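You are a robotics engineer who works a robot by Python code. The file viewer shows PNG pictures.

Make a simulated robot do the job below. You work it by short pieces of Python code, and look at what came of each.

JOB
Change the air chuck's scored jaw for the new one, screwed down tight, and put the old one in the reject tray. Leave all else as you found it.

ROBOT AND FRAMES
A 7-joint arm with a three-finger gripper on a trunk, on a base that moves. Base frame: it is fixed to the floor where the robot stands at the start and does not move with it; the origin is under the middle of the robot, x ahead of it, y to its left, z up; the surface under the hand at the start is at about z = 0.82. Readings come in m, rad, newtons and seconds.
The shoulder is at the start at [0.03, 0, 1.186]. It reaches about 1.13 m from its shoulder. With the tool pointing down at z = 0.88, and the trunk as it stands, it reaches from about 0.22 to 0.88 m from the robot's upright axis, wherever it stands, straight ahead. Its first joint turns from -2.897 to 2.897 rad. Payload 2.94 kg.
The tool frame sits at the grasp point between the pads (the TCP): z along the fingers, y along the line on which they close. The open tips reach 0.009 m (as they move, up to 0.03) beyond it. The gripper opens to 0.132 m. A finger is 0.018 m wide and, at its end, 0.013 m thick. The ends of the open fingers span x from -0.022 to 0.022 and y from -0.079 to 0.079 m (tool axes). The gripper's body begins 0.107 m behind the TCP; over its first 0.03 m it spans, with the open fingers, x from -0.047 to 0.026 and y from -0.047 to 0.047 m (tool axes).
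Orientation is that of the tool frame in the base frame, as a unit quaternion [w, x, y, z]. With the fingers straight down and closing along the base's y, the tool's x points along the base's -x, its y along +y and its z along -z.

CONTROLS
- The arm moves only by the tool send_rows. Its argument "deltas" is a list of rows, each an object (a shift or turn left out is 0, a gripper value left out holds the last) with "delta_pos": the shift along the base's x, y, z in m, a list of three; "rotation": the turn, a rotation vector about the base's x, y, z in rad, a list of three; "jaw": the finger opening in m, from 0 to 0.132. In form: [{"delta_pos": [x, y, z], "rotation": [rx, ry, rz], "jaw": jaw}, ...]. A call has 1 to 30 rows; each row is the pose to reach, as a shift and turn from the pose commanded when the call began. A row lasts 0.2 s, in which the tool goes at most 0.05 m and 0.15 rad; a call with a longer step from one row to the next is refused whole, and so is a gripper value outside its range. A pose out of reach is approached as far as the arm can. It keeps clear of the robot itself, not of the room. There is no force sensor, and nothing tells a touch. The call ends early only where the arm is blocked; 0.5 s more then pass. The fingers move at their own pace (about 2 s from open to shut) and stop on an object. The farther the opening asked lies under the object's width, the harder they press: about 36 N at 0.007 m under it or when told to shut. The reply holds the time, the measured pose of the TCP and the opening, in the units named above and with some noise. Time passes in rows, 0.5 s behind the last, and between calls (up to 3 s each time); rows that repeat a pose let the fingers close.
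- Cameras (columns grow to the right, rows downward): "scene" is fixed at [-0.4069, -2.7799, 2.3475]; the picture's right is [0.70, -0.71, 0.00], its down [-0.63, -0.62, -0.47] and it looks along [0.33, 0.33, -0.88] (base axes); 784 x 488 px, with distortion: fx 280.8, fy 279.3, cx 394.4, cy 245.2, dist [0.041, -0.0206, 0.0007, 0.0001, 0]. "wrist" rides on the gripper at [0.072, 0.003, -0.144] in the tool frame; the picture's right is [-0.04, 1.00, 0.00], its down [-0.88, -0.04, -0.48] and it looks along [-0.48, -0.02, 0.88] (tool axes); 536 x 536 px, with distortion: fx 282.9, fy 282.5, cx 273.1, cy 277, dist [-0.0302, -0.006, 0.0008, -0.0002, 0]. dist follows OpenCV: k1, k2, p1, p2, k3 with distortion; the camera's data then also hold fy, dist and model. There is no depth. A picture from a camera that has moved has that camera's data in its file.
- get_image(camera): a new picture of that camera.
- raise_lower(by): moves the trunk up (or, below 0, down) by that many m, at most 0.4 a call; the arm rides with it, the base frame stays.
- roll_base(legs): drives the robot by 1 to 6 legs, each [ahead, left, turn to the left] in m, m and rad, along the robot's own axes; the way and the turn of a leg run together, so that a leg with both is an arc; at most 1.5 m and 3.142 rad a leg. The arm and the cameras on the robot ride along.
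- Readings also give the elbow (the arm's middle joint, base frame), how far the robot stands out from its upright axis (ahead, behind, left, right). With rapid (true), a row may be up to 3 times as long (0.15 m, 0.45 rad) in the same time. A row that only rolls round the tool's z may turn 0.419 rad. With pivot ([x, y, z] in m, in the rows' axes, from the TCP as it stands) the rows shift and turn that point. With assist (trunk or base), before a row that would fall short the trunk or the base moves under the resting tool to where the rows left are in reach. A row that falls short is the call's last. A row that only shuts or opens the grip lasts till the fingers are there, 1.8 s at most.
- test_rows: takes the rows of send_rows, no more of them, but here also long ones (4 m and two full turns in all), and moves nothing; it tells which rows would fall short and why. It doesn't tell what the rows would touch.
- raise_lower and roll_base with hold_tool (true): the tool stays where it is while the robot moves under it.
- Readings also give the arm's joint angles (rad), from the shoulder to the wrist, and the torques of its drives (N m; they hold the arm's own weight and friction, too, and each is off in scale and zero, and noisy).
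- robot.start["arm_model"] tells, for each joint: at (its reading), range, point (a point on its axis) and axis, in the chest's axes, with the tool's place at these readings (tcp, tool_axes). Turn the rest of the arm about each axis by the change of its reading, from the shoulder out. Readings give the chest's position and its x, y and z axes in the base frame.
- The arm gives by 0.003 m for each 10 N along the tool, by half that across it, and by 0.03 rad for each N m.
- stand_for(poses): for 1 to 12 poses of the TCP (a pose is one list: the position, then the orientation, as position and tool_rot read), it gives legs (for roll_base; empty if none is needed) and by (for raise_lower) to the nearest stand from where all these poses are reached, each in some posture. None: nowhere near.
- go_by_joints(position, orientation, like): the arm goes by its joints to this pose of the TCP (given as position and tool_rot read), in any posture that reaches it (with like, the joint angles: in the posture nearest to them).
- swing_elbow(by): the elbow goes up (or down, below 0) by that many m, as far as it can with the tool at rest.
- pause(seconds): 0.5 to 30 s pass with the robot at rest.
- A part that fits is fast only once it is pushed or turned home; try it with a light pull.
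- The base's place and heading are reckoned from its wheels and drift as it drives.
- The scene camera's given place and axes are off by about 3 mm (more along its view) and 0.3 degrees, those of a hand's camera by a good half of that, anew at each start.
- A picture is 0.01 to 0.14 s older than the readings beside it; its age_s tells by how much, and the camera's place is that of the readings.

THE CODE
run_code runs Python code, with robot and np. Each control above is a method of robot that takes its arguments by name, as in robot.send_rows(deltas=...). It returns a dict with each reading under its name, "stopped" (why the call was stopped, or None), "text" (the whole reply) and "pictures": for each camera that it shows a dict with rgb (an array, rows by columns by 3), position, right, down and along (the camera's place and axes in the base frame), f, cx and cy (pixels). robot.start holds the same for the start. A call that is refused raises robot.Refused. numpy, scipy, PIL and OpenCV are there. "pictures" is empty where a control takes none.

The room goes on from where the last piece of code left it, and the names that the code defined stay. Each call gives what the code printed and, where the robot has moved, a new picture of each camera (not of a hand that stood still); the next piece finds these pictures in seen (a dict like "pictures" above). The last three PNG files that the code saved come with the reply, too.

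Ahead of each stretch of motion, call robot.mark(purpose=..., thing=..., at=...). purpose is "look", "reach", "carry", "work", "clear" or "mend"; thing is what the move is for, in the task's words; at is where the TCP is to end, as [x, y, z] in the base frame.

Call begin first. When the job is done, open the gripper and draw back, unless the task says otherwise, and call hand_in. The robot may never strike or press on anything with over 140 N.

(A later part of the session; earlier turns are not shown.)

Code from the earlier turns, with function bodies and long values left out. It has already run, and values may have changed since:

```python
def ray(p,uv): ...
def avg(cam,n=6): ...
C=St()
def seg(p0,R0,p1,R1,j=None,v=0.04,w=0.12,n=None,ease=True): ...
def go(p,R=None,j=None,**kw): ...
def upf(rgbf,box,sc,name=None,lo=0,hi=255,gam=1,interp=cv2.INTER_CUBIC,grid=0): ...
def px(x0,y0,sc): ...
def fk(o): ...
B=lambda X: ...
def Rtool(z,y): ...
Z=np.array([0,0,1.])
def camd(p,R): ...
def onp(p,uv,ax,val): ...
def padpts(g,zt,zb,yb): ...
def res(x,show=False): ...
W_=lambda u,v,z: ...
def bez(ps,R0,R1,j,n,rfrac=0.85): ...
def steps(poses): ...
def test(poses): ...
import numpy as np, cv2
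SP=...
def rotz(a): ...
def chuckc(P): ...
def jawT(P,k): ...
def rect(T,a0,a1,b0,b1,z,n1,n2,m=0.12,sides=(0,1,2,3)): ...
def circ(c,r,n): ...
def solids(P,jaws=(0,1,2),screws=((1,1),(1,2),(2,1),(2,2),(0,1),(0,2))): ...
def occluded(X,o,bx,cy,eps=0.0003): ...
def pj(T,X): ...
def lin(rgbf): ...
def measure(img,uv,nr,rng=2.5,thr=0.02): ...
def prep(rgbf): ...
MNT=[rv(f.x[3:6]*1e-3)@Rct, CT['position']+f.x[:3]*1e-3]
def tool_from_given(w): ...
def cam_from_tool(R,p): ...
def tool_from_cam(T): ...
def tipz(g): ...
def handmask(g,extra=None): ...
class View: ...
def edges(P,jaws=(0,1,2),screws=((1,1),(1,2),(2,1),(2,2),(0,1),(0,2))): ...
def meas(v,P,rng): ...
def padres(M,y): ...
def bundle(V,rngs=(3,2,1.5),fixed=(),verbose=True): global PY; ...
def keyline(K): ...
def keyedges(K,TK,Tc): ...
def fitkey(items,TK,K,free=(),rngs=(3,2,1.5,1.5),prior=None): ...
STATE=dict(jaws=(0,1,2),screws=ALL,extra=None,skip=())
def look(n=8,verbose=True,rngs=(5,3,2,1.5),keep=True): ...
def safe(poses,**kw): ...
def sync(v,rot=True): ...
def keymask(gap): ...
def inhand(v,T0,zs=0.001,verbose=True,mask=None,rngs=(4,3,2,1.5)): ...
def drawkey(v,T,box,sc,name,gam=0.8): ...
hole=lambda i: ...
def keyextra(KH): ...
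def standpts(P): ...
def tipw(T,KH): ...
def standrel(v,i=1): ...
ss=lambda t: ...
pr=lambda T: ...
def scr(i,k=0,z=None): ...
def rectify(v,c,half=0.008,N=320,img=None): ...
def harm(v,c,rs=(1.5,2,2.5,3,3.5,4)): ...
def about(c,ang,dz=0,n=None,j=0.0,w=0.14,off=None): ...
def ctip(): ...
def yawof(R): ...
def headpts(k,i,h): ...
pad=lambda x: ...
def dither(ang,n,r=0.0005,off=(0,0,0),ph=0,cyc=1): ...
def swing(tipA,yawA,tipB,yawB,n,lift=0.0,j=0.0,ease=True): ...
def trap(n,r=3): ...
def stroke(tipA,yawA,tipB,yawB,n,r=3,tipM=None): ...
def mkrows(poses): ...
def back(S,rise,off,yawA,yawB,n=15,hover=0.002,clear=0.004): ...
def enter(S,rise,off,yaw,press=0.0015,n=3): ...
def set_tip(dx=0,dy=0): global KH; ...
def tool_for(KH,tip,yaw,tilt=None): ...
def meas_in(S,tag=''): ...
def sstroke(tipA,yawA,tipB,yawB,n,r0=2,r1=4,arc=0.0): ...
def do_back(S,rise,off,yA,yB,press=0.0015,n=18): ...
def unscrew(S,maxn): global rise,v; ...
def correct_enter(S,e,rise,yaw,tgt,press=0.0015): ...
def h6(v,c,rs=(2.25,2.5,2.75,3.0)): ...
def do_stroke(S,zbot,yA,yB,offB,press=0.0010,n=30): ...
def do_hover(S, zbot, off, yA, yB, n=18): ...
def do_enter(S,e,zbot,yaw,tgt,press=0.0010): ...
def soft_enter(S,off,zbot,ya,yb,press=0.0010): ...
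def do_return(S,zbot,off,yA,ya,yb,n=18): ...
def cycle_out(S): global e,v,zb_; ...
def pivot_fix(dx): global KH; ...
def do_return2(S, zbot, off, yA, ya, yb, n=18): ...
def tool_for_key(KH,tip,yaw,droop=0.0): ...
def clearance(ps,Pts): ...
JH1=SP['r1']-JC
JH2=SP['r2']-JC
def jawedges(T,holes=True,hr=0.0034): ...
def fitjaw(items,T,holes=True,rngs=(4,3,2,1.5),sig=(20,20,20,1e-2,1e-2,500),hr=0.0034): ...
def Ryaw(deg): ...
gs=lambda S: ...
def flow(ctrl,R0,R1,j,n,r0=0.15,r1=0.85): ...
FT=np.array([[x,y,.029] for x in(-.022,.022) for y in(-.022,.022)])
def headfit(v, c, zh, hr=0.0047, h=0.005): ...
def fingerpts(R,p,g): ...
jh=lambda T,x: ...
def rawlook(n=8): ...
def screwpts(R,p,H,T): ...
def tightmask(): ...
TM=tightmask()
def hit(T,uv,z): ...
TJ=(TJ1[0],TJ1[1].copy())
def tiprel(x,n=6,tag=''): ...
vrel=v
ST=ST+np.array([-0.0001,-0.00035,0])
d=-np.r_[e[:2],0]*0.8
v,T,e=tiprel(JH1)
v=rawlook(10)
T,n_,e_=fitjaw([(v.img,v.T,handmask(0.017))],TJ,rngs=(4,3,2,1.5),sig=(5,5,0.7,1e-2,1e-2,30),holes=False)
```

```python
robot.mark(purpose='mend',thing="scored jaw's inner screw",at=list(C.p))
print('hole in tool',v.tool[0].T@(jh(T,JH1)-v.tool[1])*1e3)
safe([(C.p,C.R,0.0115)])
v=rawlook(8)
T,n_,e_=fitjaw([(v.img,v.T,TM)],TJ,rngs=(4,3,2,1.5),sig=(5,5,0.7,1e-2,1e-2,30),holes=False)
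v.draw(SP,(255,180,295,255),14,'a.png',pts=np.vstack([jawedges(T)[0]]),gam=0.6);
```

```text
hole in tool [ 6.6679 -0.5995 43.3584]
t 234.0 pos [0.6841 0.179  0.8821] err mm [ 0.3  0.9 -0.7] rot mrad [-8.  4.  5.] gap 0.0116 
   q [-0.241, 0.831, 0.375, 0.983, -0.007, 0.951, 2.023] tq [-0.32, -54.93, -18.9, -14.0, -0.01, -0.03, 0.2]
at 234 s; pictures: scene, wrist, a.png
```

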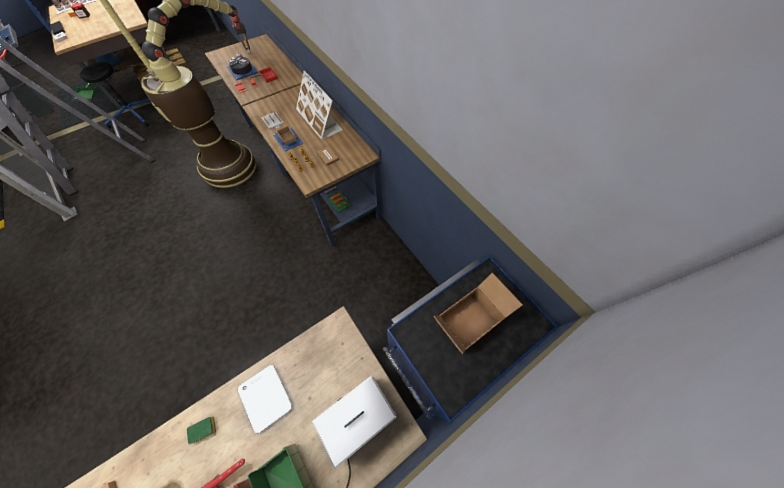

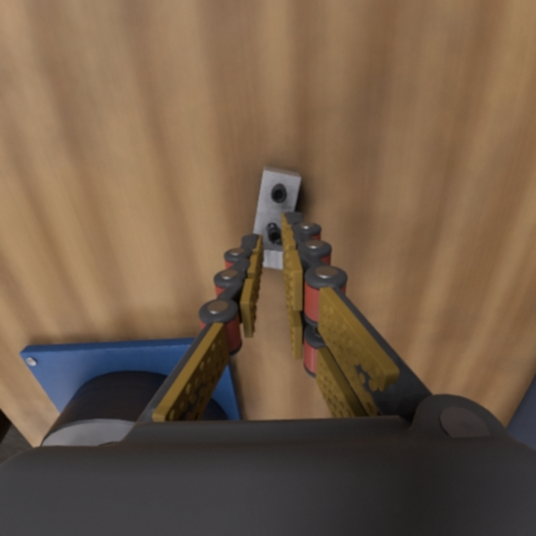

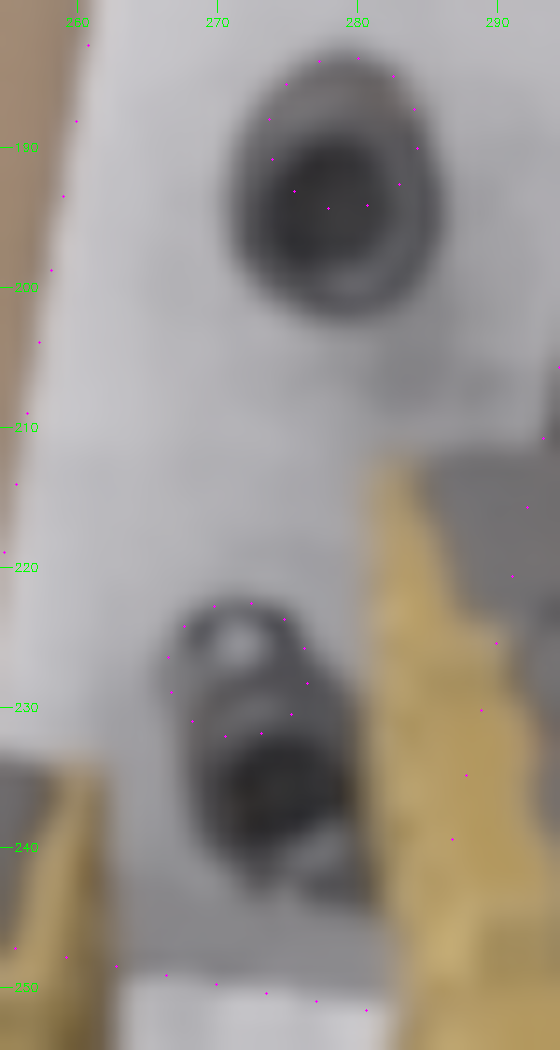

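```python
import inspect
w=robot.get_image(camera='wrist'); s=robot.get_image(camera='scene')
print({k:(v if k not in('pictures','text') else None) for k,v in w.items()})
from PIL import Image
im=w['pictures']['wrist']['rgb']
Image.fromarray(im).resize((1072,1072),Image.LANCZOS).save('w.png')
Image.fromarray(im[170:330,195:355]).resize((960,960),Image.BICUBIC).save('wz.png')
Image.fromarray(s['pictures']['scene']['rgb']).resize((1568,976),Image.LANCZOS).save('s.png')
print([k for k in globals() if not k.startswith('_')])
```

```text
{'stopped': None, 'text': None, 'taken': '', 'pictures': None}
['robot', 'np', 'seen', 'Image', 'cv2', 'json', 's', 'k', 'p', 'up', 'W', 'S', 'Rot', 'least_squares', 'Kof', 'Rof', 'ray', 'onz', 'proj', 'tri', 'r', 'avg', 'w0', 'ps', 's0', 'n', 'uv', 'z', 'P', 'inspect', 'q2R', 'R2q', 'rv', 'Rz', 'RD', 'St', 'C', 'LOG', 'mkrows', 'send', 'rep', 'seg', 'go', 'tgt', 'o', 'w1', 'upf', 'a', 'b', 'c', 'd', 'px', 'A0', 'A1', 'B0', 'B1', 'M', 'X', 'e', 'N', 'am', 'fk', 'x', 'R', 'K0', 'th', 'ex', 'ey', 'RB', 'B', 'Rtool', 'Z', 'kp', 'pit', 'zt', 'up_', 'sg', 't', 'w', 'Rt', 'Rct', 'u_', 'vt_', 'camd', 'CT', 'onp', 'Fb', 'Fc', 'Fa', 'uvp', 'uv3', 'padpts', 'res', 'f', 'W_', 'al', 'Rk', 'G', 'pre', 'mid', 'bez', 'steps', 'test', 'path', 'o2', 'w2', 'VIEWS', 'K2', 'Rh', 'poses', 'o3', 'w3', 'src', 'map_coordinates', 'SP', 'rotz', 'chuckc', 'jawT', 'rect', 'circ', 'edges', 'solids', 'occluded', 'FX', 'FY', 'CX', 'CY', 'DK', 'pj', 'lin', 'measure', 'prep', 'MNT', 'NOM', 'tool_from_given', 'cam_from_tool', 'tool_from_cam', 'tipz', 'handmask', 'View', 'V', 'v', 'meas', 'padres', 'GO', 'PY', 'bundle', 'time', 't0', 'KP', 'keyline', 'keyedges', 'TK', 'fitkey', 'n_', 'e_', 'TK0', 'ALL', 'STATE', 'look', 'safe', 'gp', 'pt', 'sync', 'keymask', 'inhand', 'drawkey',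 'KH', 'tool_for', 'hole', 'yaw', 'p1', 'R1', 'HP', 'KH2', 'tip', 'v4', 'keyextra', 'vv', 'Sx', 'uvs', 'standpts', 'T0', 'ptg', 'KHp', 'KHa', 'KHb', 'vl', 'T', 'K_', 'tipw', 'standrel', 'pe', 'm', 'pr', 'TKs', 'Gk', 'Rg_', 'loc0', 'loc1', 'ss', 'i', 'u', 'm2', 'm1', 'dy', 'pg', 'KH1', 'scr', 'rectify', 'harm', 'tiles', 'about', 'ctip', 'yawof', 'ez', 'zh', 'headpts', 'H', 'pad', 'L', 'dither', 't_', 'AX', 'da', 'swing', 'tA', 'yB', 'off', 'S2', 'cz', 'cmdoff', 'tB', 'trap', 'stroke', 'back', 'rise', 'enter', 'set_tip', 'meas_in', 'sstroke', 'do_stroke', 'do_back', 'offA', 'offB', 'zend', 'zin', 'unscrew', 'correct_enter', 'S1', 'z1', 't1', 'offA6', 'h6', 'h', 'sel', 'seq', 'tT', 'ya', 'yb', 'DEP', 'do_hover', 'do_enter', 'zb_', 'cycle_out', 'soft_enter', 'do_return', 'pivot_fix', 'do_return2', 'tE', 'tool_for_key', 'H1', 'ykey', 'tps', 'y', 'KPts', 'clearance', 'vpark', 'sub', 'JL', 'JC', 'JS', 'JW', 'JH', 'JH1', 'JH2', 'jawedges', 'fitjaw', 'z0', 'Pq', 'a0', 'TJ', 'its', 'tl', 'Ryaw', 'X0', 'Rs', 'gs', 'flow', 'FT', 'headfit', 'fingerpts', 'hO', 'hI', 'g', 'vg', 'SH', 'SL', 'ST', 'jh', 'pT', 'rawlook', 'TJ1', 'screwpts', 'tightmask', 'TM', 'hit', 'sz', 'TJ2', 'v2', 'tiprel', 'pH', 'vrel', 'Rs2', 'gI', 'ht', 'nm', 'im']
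at 234 s; pictures: w.png, wz.png, s.png
```

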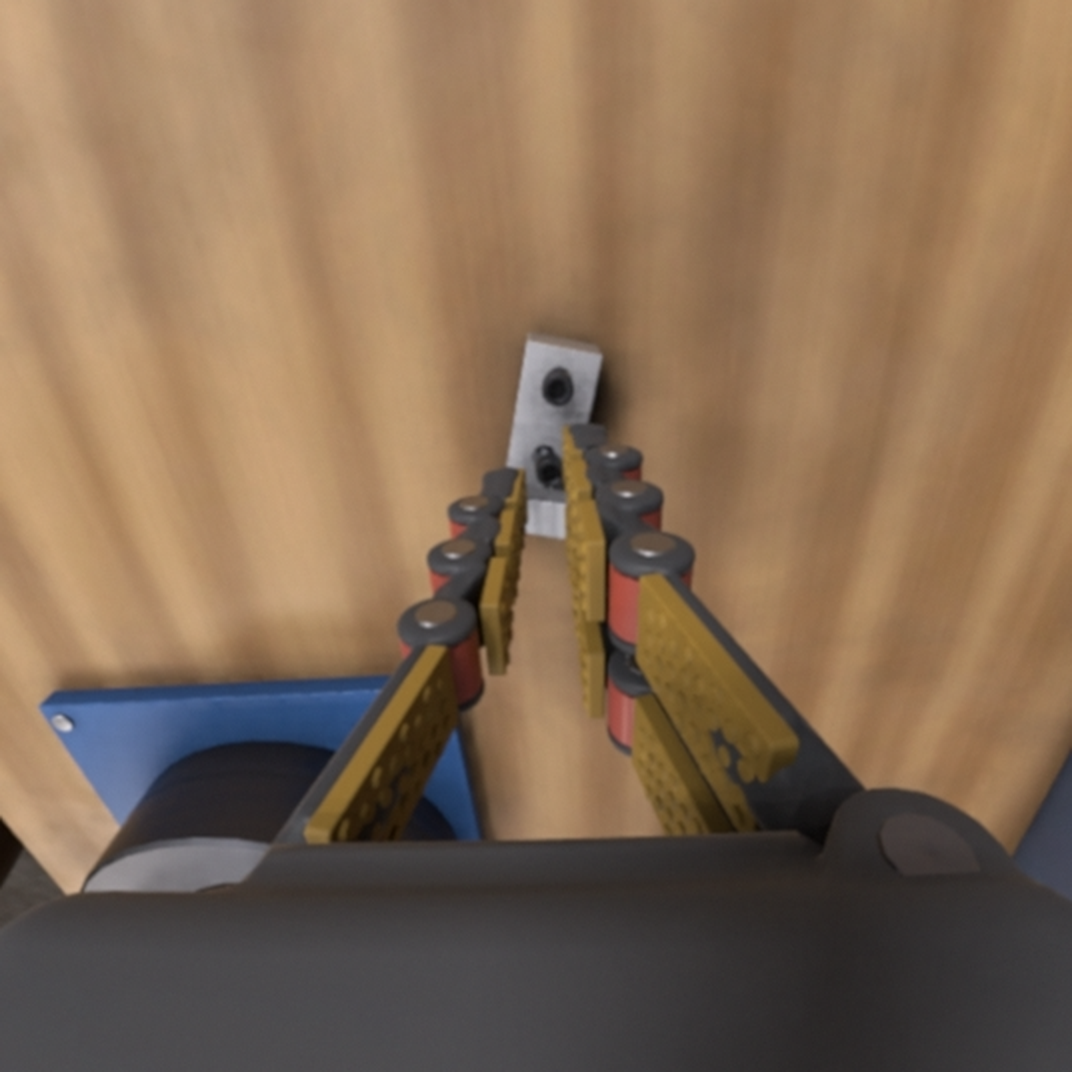

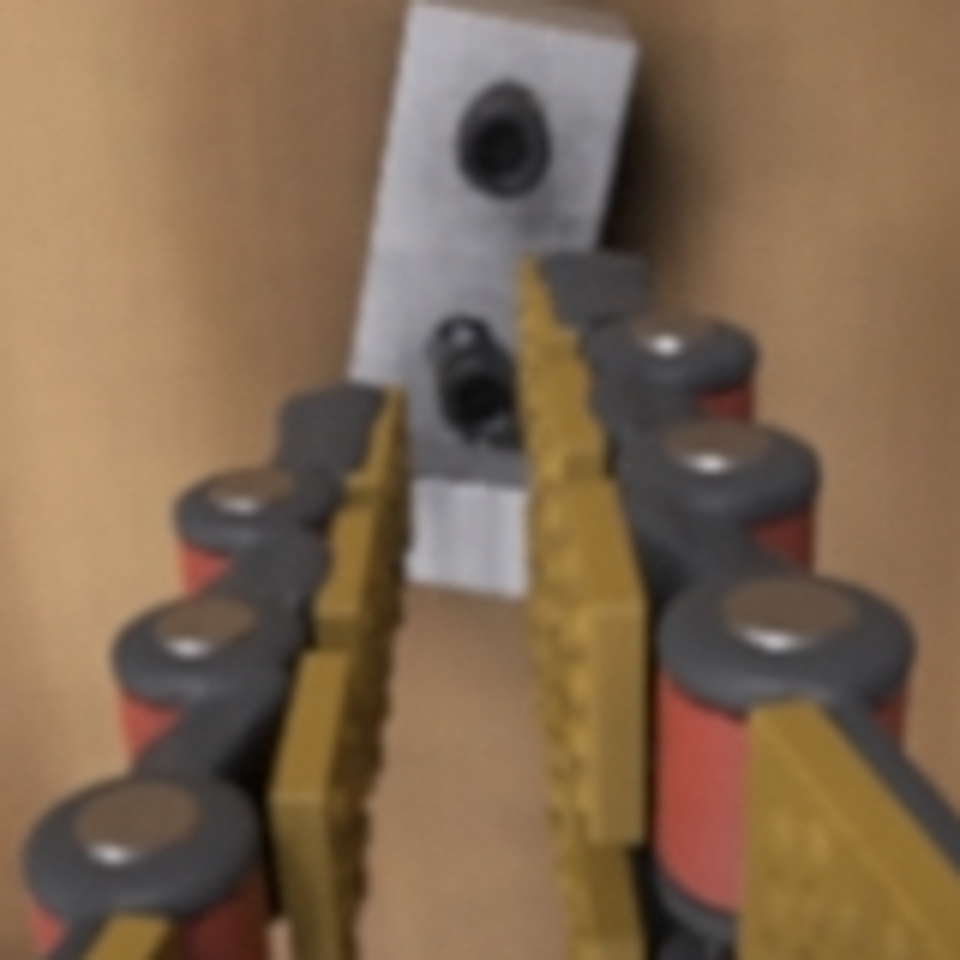

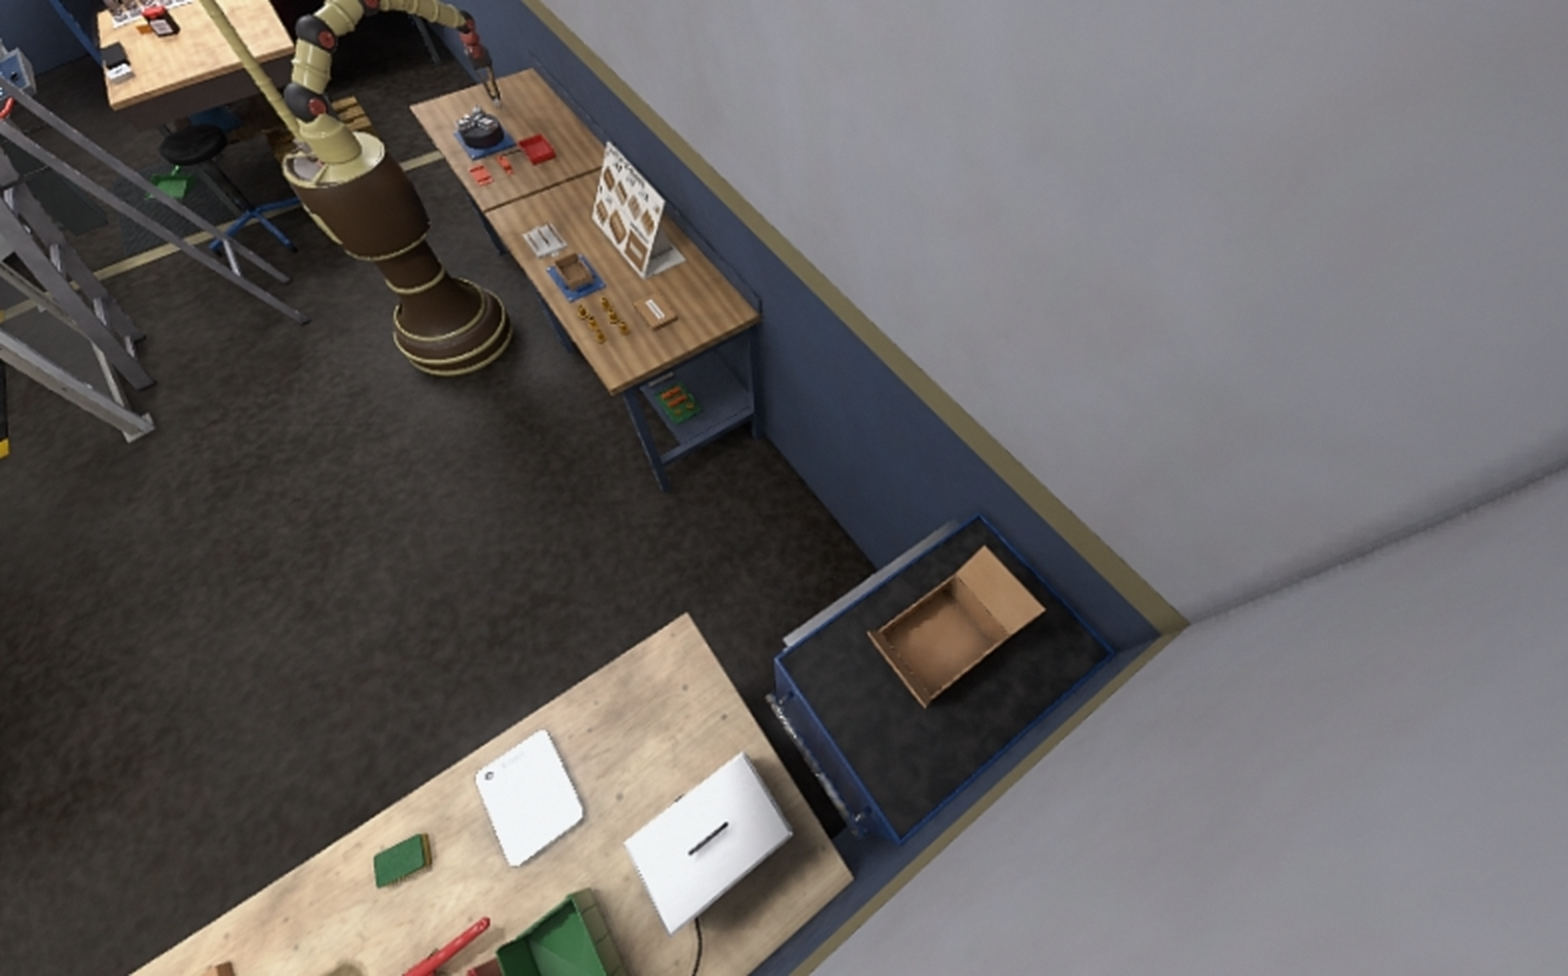

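```python
w,_=avg('wrist',24)
def zoom(a,box,sc,gam=0.6):
    x0,y0,x1,y1=box; b=np.clip(a[y0:y1,x0:x1]/255.,0,1)**gam
    return cv2.resize((b*255).astype(np.uint8),None,fx=sc,fy=sc,interpolation=cv2.INTER_CUBIC)
print([k for k in vars(vrel)])
A=w['rgbf']; Bimg=np.stack([np.array(x) for x in vrel.img],-1)*255 if not hasattr(vrel,'rgb') else vrel.rgb
def sharp(a,s=1.0,k=1.2): return a+k*(a-cv2.GaussianBlur(a,(0,0),s))
box=(248,176,302,262)
Image.fromarray(np.hstack([zoom(sharp(A),box,12),zoom(np.array(Bimg,float),box,12)])).save('z.png')
for nm,P_ in dict(hole=[.0067,-.0006,.0434],h12=[.0067,-.0006,.0314],h18=[.0067,-.0006,.0254],h24=[.0067,-.0006,.0194],h30=[.0067,-.0006,.0134],ftipR=[.022,.0058,.029],ftipRb=[.004,.0058,.029],fR2=[.022,.0058,.005],ftipL=[.009,-.0058,.029],fL2=[.009,-.0058,.005]).items():
    print(nm,pj(MNT,np.array([P_]))[0].round(1))
```

```text
['w', 'img', 'gap', 'o', 'grp', 'jaws', 'screws', 'mask', 'skip', 'given', 'T', 'cmd', 'tool', 'idx']
hole [271.4 227.9]
h12 [271.2 234. ]
h18 [271.1 237.4]
h24 [271.1 240.9]
h30 [271.  244.6]
ftipR [280.6 211.1]
ftipRb [281.4 239. ]
fR2 [281.5 223.4]
ftipL [262.8 232.2]
fL2 [261.3 246.9]
at 234 s; pictures: z.png
```

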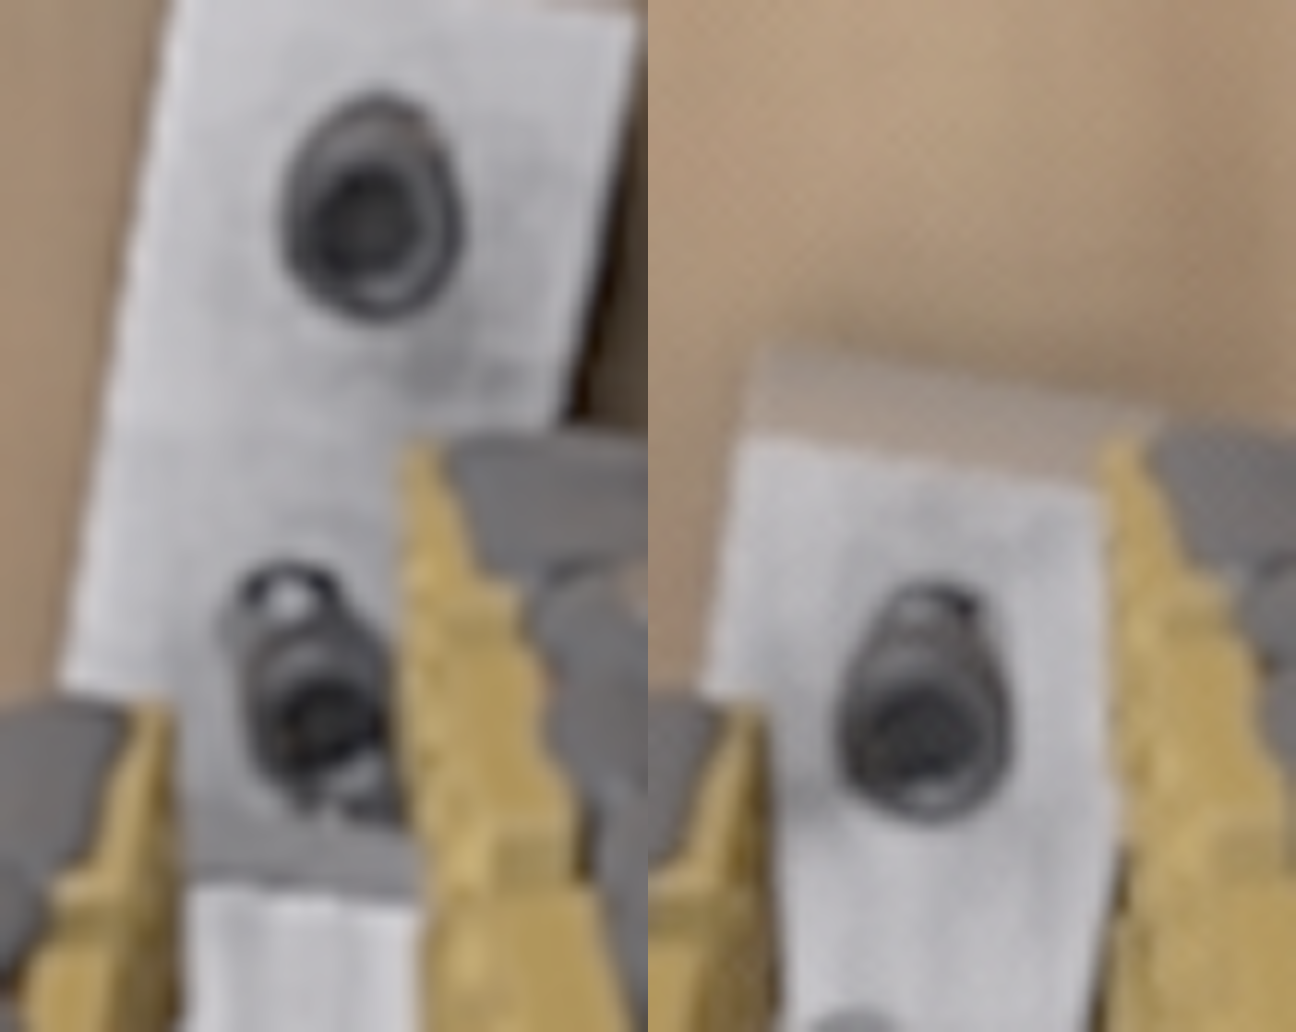

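```python
print([ (g,round(float(tipz(g)),4)) for g in (0.012,0.024,0.036,0.044)])
RJ,tJ=jawT(SP,0); print(RJ,tJ)
rG=0.0505
gO=RJ@np.array([rG,0,0])+tJ; gO[2]=0.905+tipz(0.024)
RO=Ryaw(np.rad2deg(SP['phi'])+180); print(gO,yawof(RO))
hov=gO+Z*0.030
ps=flow([C.p,C.p+Z*0.07,np.r_[C.p[:2],1.0],hov+Z*0.03,hov],C.R,RO,0.038,14,0.2,0.85)
print(steps(ps),clearance(ps,FT))
robot.mark(purpose='reach',thing='scored jaw',at=[float(x) for x in gO])
safe(ps)
v=look(8); print(v.tool[1],yawof(v.tool[0]))
v.draw(SP,(170,110,380,330),5,'d.png')
```

```text
[(0.012, 0.0279), (0.024, 0.028), (0.036, 0.0276), (0.044, 0.0271)]
[[ 0.3387  0.9409  0.    ]
 [-0.9409  0.3387  0.    ]
 [ 0.      0.      1.    ]] [ 0.4968 -0.008   0.    ]
[ 0.514  -0.0555  0.933 ] 109.79513139782352
(np.float64(0.05206992042015713), np.float64(0.09157676116421574)) [12, 23, 39, 57, 75, 91, 102, 23, 24, 21, 16, 10, 5, 4]
Traceback (most recent call last):
  File "code100", line 10, in <module>
    safe(ps)
    ~~~~^^^^
  File "code20", line 18, in safe
    return send(poses,**kw)
  File "code4", line 21, in send
    out=robot.send_rows(deltas=mkrows(ch),**kw)
Refused: row 8 steps farther than a row can; nothing moved
at 234 s; pictures: scene, wrist
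```

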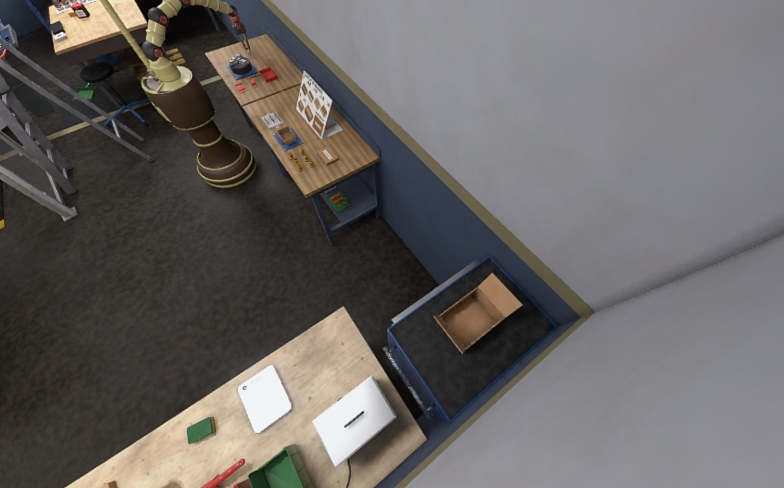

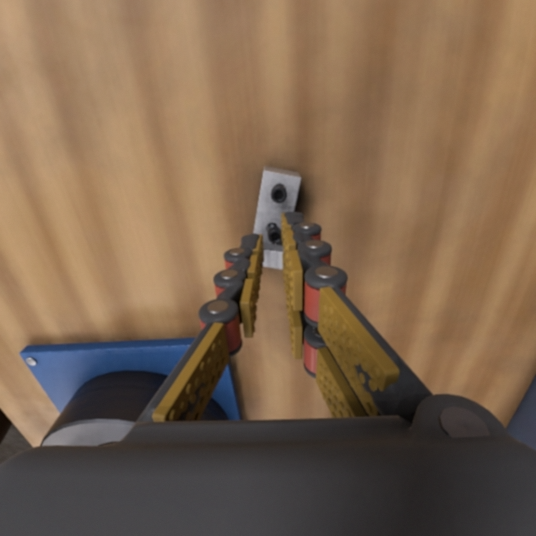

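```python
ps=flow([C.p,C.p+Z*0.07,np.r_[C.p[:2],1.0],hov+Z*0.035,hov],C.R,RO,0.038,16,0.2,0.85)
print(steps(ps),clearance(ps,FT))
robot.mark(purpose='reach',thing='scored jaw',at=[float(x) for x in gO])
safe(ps)
v=look(8); print(v.tool[1],yawof(v.tool[0]))
v.draw(SP,(170,110,380,330),5,'d.png')
```

```text
(np.float64(0.045979264472360705), np.float64(0.08026339917628998)) [11, 20, 32, 48, 64, 80, 93, 103, 109, 26, 25, 20, 15, 9, 5, 4]
t 238.2 pos [ 0.5149 -0.0544  0.9631] err mm [0.9 1.1 0.1] rot mrad [-6.  2.  3.] gap 0.0377 
   q [0.094, 0.258, 0.571, 1.562, -0.009, 0.747, 1.134] tq [-1.04, -37.21, -16.11, -12.92, -0.03, -0.17, 0.2]
fit (398, 0.183) tool-cmd mm [ 0.2 -0.3  0.2] mrad [-2.  2.  2.] | tool-given [-0.6 -0.9 -0.2] [3. 3. 1.]
[ 0.5142 -0.0558  0.9632] 109.92134201156883
at 238 s; pictures: scene, wrist, d.png
```

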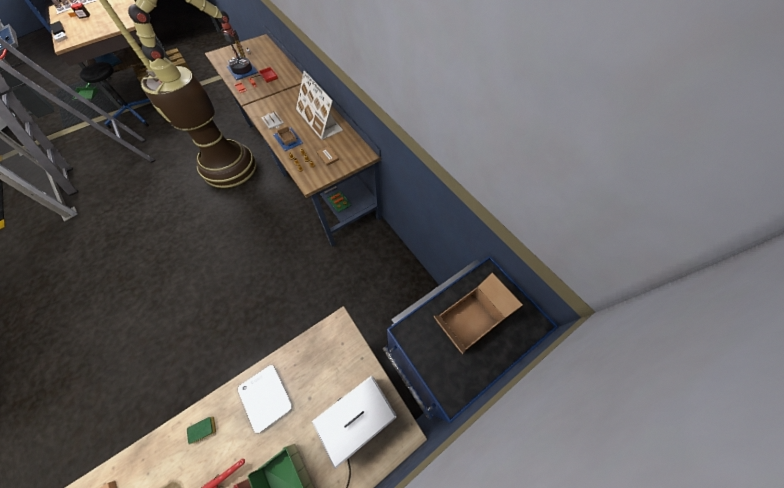

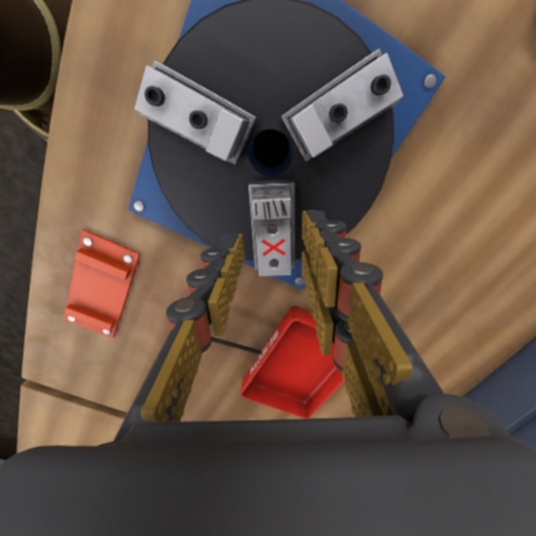

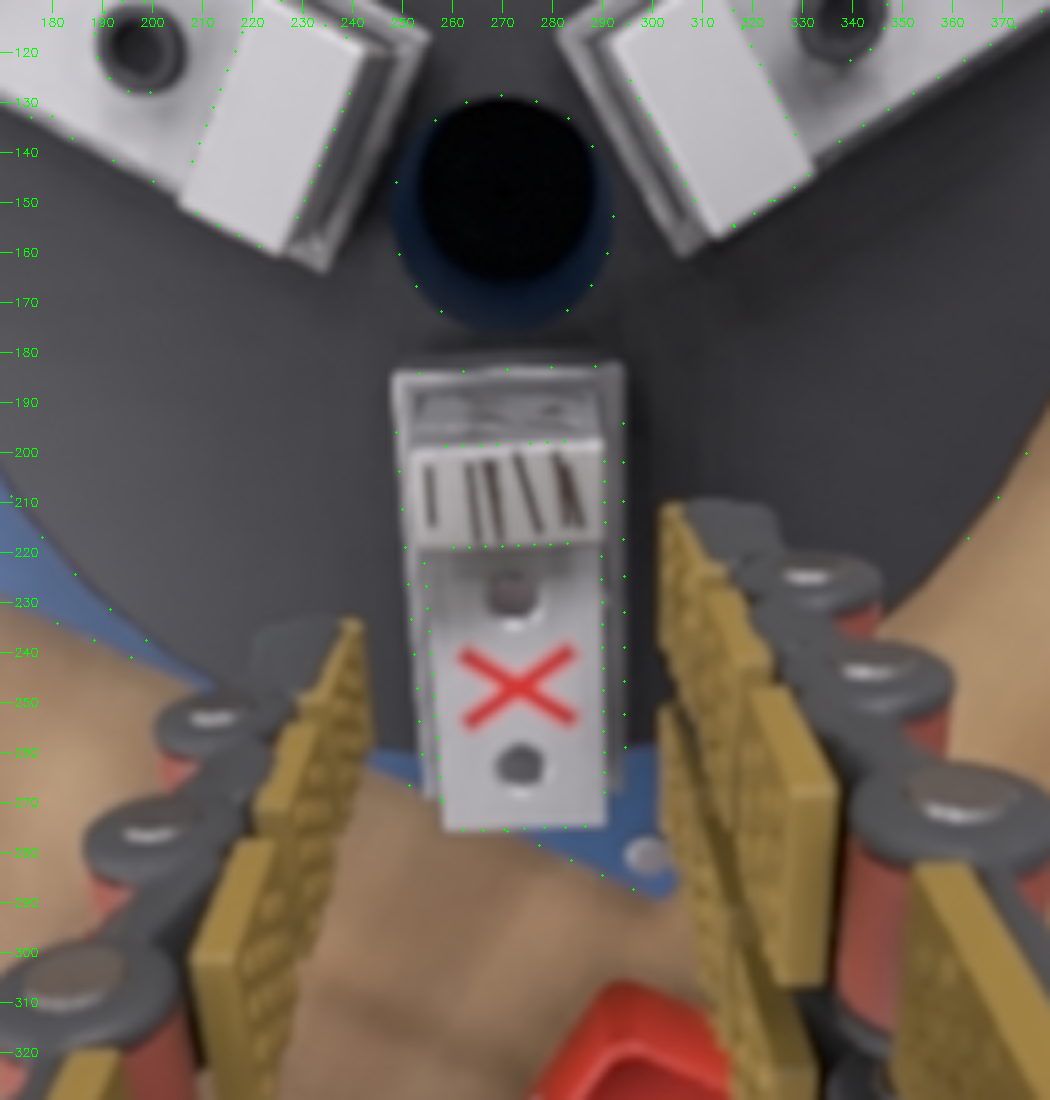

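```python
vOH=v
robot.mark(purpose='reach',thing='scored jaw',at=[float(x) for x in gO])
g1=gO-v.ep
ps=seg(C.p,C.R,g1,RO,0.038,n=5)
ps=[(p,R,j) for (p,R,_),j in zip(ps,(0.038,0.038,0.034,0.034,0.030))]+[(g1,RO,0.017)]
safe(ps)
v=look(8); vOG=v; print(v.tool[1],yawof(v.tool[0]))
v.draw(SP,(190,140,360,320),6,'d.png')
```

```text
t 240.3 pos [ 0.5139 -0.0541  0.9331] err mm [0.2 1.2 0.3] rot mrad [-5.  3.  3.] gap 0.0241 
   q [0.096, 0.297, 0.595, 1.552, -0.003, 0.698, 1.129] tq [-1.11, -37.5, -16.34, -12.06, -0.1, -0.21, 0.2]
fit (340, 0.239) tool-cmd mm [-0.   0.1  0.1] mrad [1. 3. 2.] | tool-given [-0.2 -0.1  0.5] [ 3. -1. -1.]
[ 0.5137 -0.0551  0.9329] 109.89114059495577
at 240 s; pictures: scene, wrist, d.png
```

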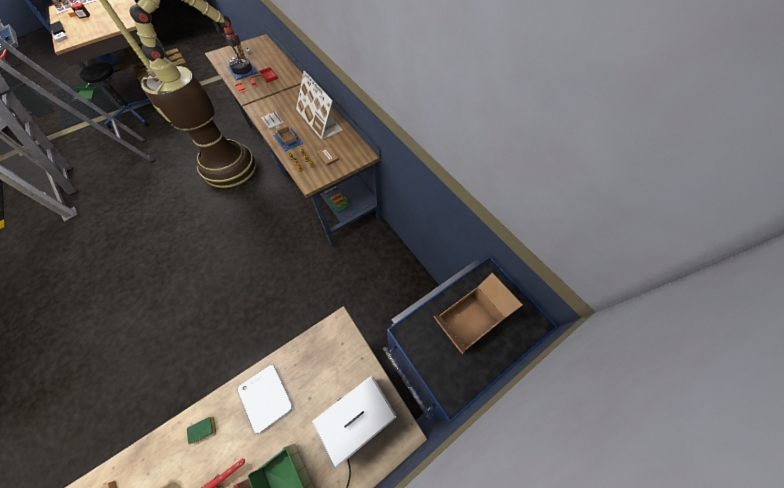

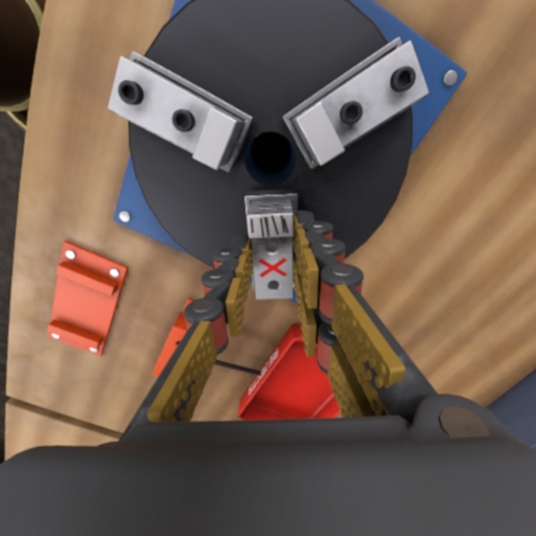

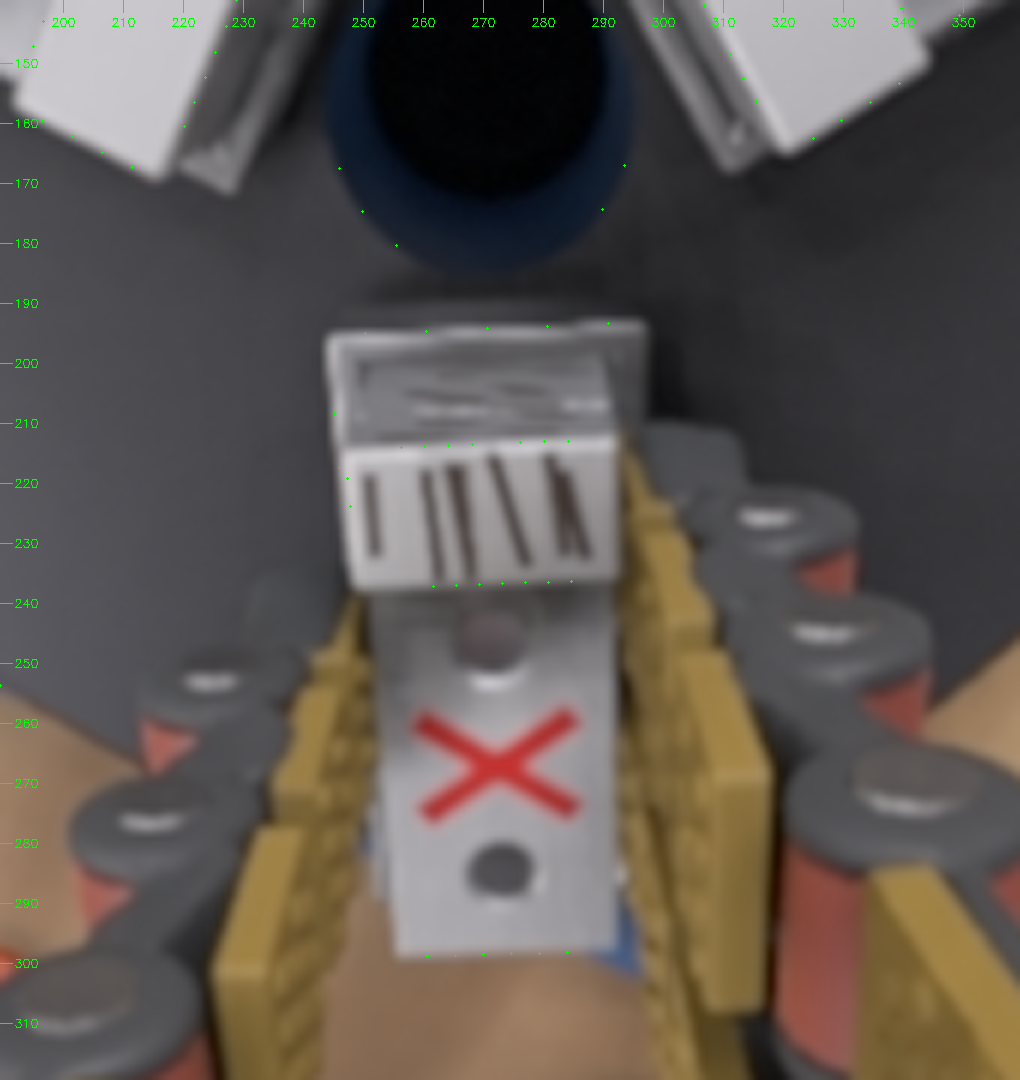

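```python
out_=RJ[:,0]
tray=np.array([0.61,-0.245,0.857])
robot.mark(purpose='carry',thing='scored jaw',at=[float(x) for x in tray])
p0=C.p.copy(); pm=p0+Z*0.028+out_*0.062
ps=bez([p0,p0+Z*0.022,p0+Z*0.030,p0+Z*0.030+out_*0.02,pm],C.R,RO,0.017,8)
print(steps(ps))
safe(ps)
STATE['jaws']=(1,2)
def jawextra():
    return [[[x,y,z] for x in(-0.034,0.031) for y in(-0.014,0.014) for z in(0.001,0.035)]]
STATE['extra']=jawextra()
v=look(16); vSeat=v; print(v.tool[1],yawof(v.tool[0]))
v.draw(SP,(200,80,340,250),7,'d.png')
```

```text
(np.float64(0.017309100551530246), np.float64(0.0))
t 242.3 pos [ 0.5359 -0.1136  0.9603] err mm [ 1.2  0.  -0.5] rot mrad [-6. -1.  3.] gap 0.0241 
   q [0.188, 0.326, 0.546, 1.485, -0.009, 0.778, 1.038] tq [0.07, -39.56, -17.0, -13.51, -0.02, -0.18, 0.22]
fit (244, 0.141) tool-cmd mm [ 0.8 -0.7 -0.8] mrad [-1.  2.  2.] | tool-given [-0.1 -1.2 -0.4] [4. 3. 0.]
[ 0.5356 -0.1143  0.9599] 109.932605350739
at 242 s; pictures: scene, wrist, d.png
```

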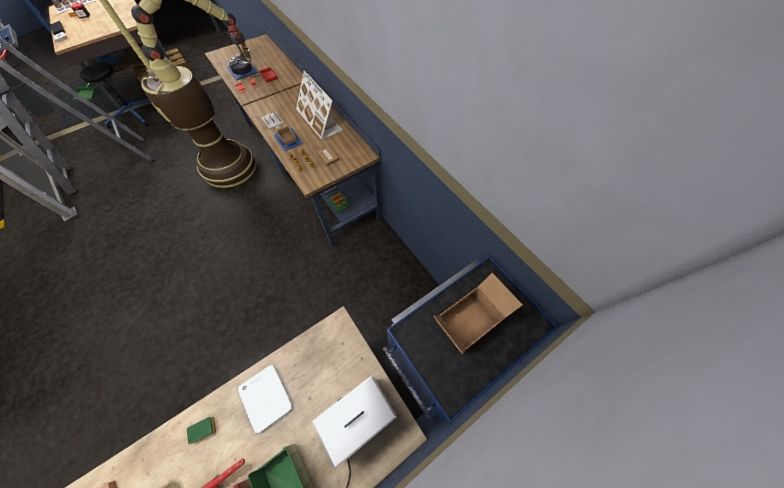

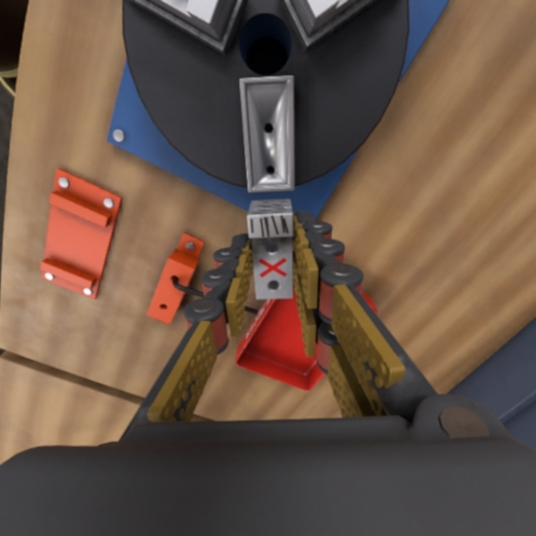

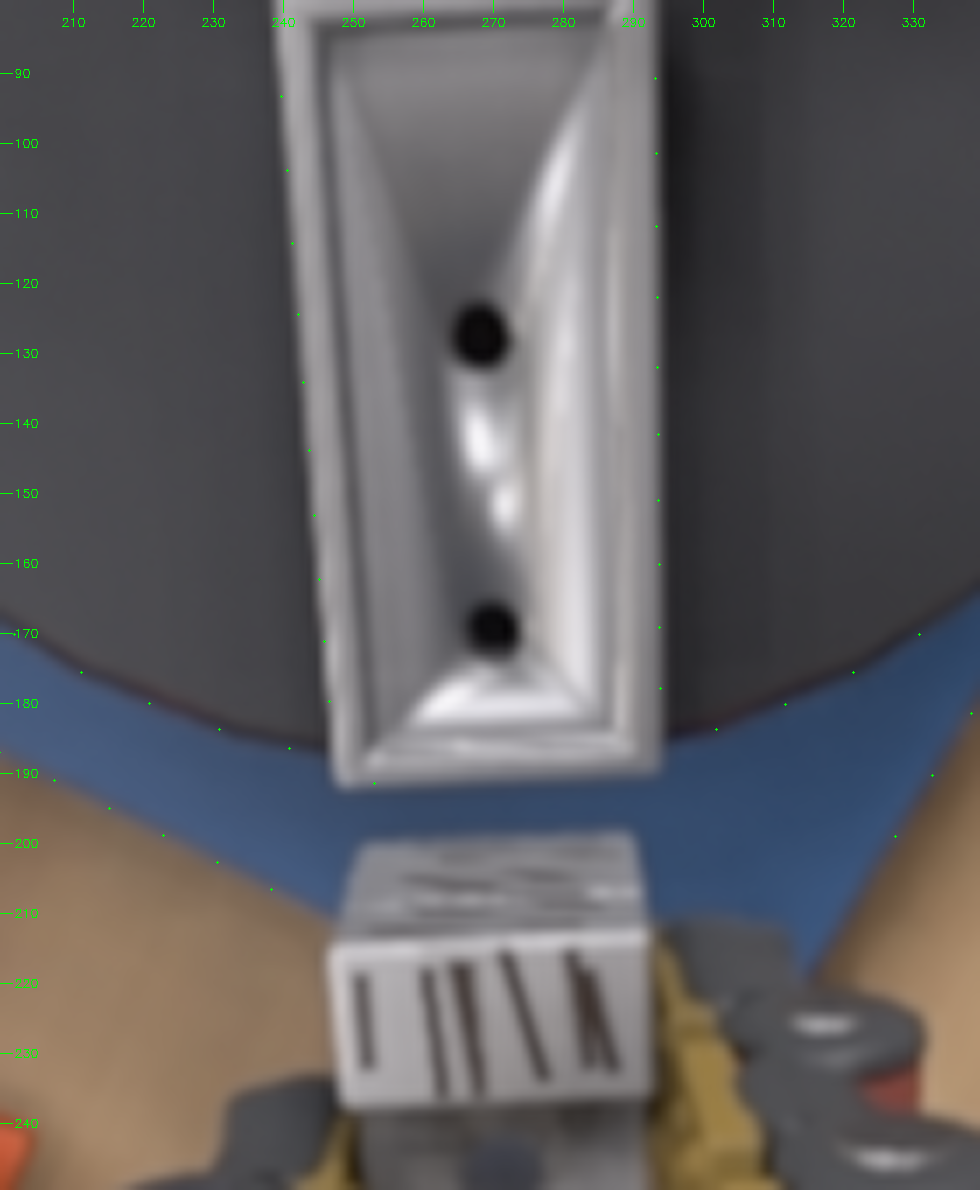

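```python
def loc(X): return RJ.T@(X-tJ)
for z in (0.9006,0.8985,0.8965):
    print(z,[ (loc(hit(v.T,uv,z))[:2]*1e3).round(1) for uv in ([268.0,127.1],[269.7,169.0])])
# jaw in hand: bottom front edge
for zz in (0.0315,0.0327,0.034):
    d=[ray(camd(MNT[1],MNT[0]),[uv])[0] for uv in ([251,200],[289.5,198.2])]
    print(zz,[((MNT[1]+x*(zz-MNT[1][2])/x[2])*1e3).round(1) for x in d])
print('step front x', (rG-SP['j0'])*1e3)
# tray
def trayrect(u0,u1,v0,v1,z):
    c=[W_(u0,v0,z),W_(u1,v0,z),W_(u1,v1,z),W_(u0,v1,z)]
    return np.vstack([np.linspace(c[i],c[(i+1)%4],14) for i in range(4)])
print(B(tray))
ims=[]
for vv_ in (vOH,vSeat):
    vv_.draw(SP,(220,270,400,430),5,'t.png',pts=trayrect(0.59,0.70,-0.205,-0.06,0.85)); ims.append(np.array(Image.open('t.png')))
Image.fromarray(np.hstack(ims)).save('t.png')
Image.fromarray(zoom(vSeat.w['rgbf'],(130,200,290,350),7,0.9)).save('k.png')
```

```text
0.9006 [array([45.4,  0.1]), array([70.6, -0. ])]
0.8985 [array([45.5,  0. ]), array([70.9, -0.1])]
0.8965 [array([45.5, -0. ]), array([71.2, -0.1])]
0.0315 [array([ 28.9, -11.8,  31.5]), array([29. , 11.4, 31.5])]
0.0327 [array([ 28.6, -11.9,  32.7]), array([28.7, 11.5, 32.7])]
0.034 [array([ 28.3, -12. ,  34. ]), array([28.4, 11.5, 34. ])]
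step front x 28.64208957132874
[ 0.6437 -0.1334  0.857 ]
at 242 s; pictures: t.png, k.png
```

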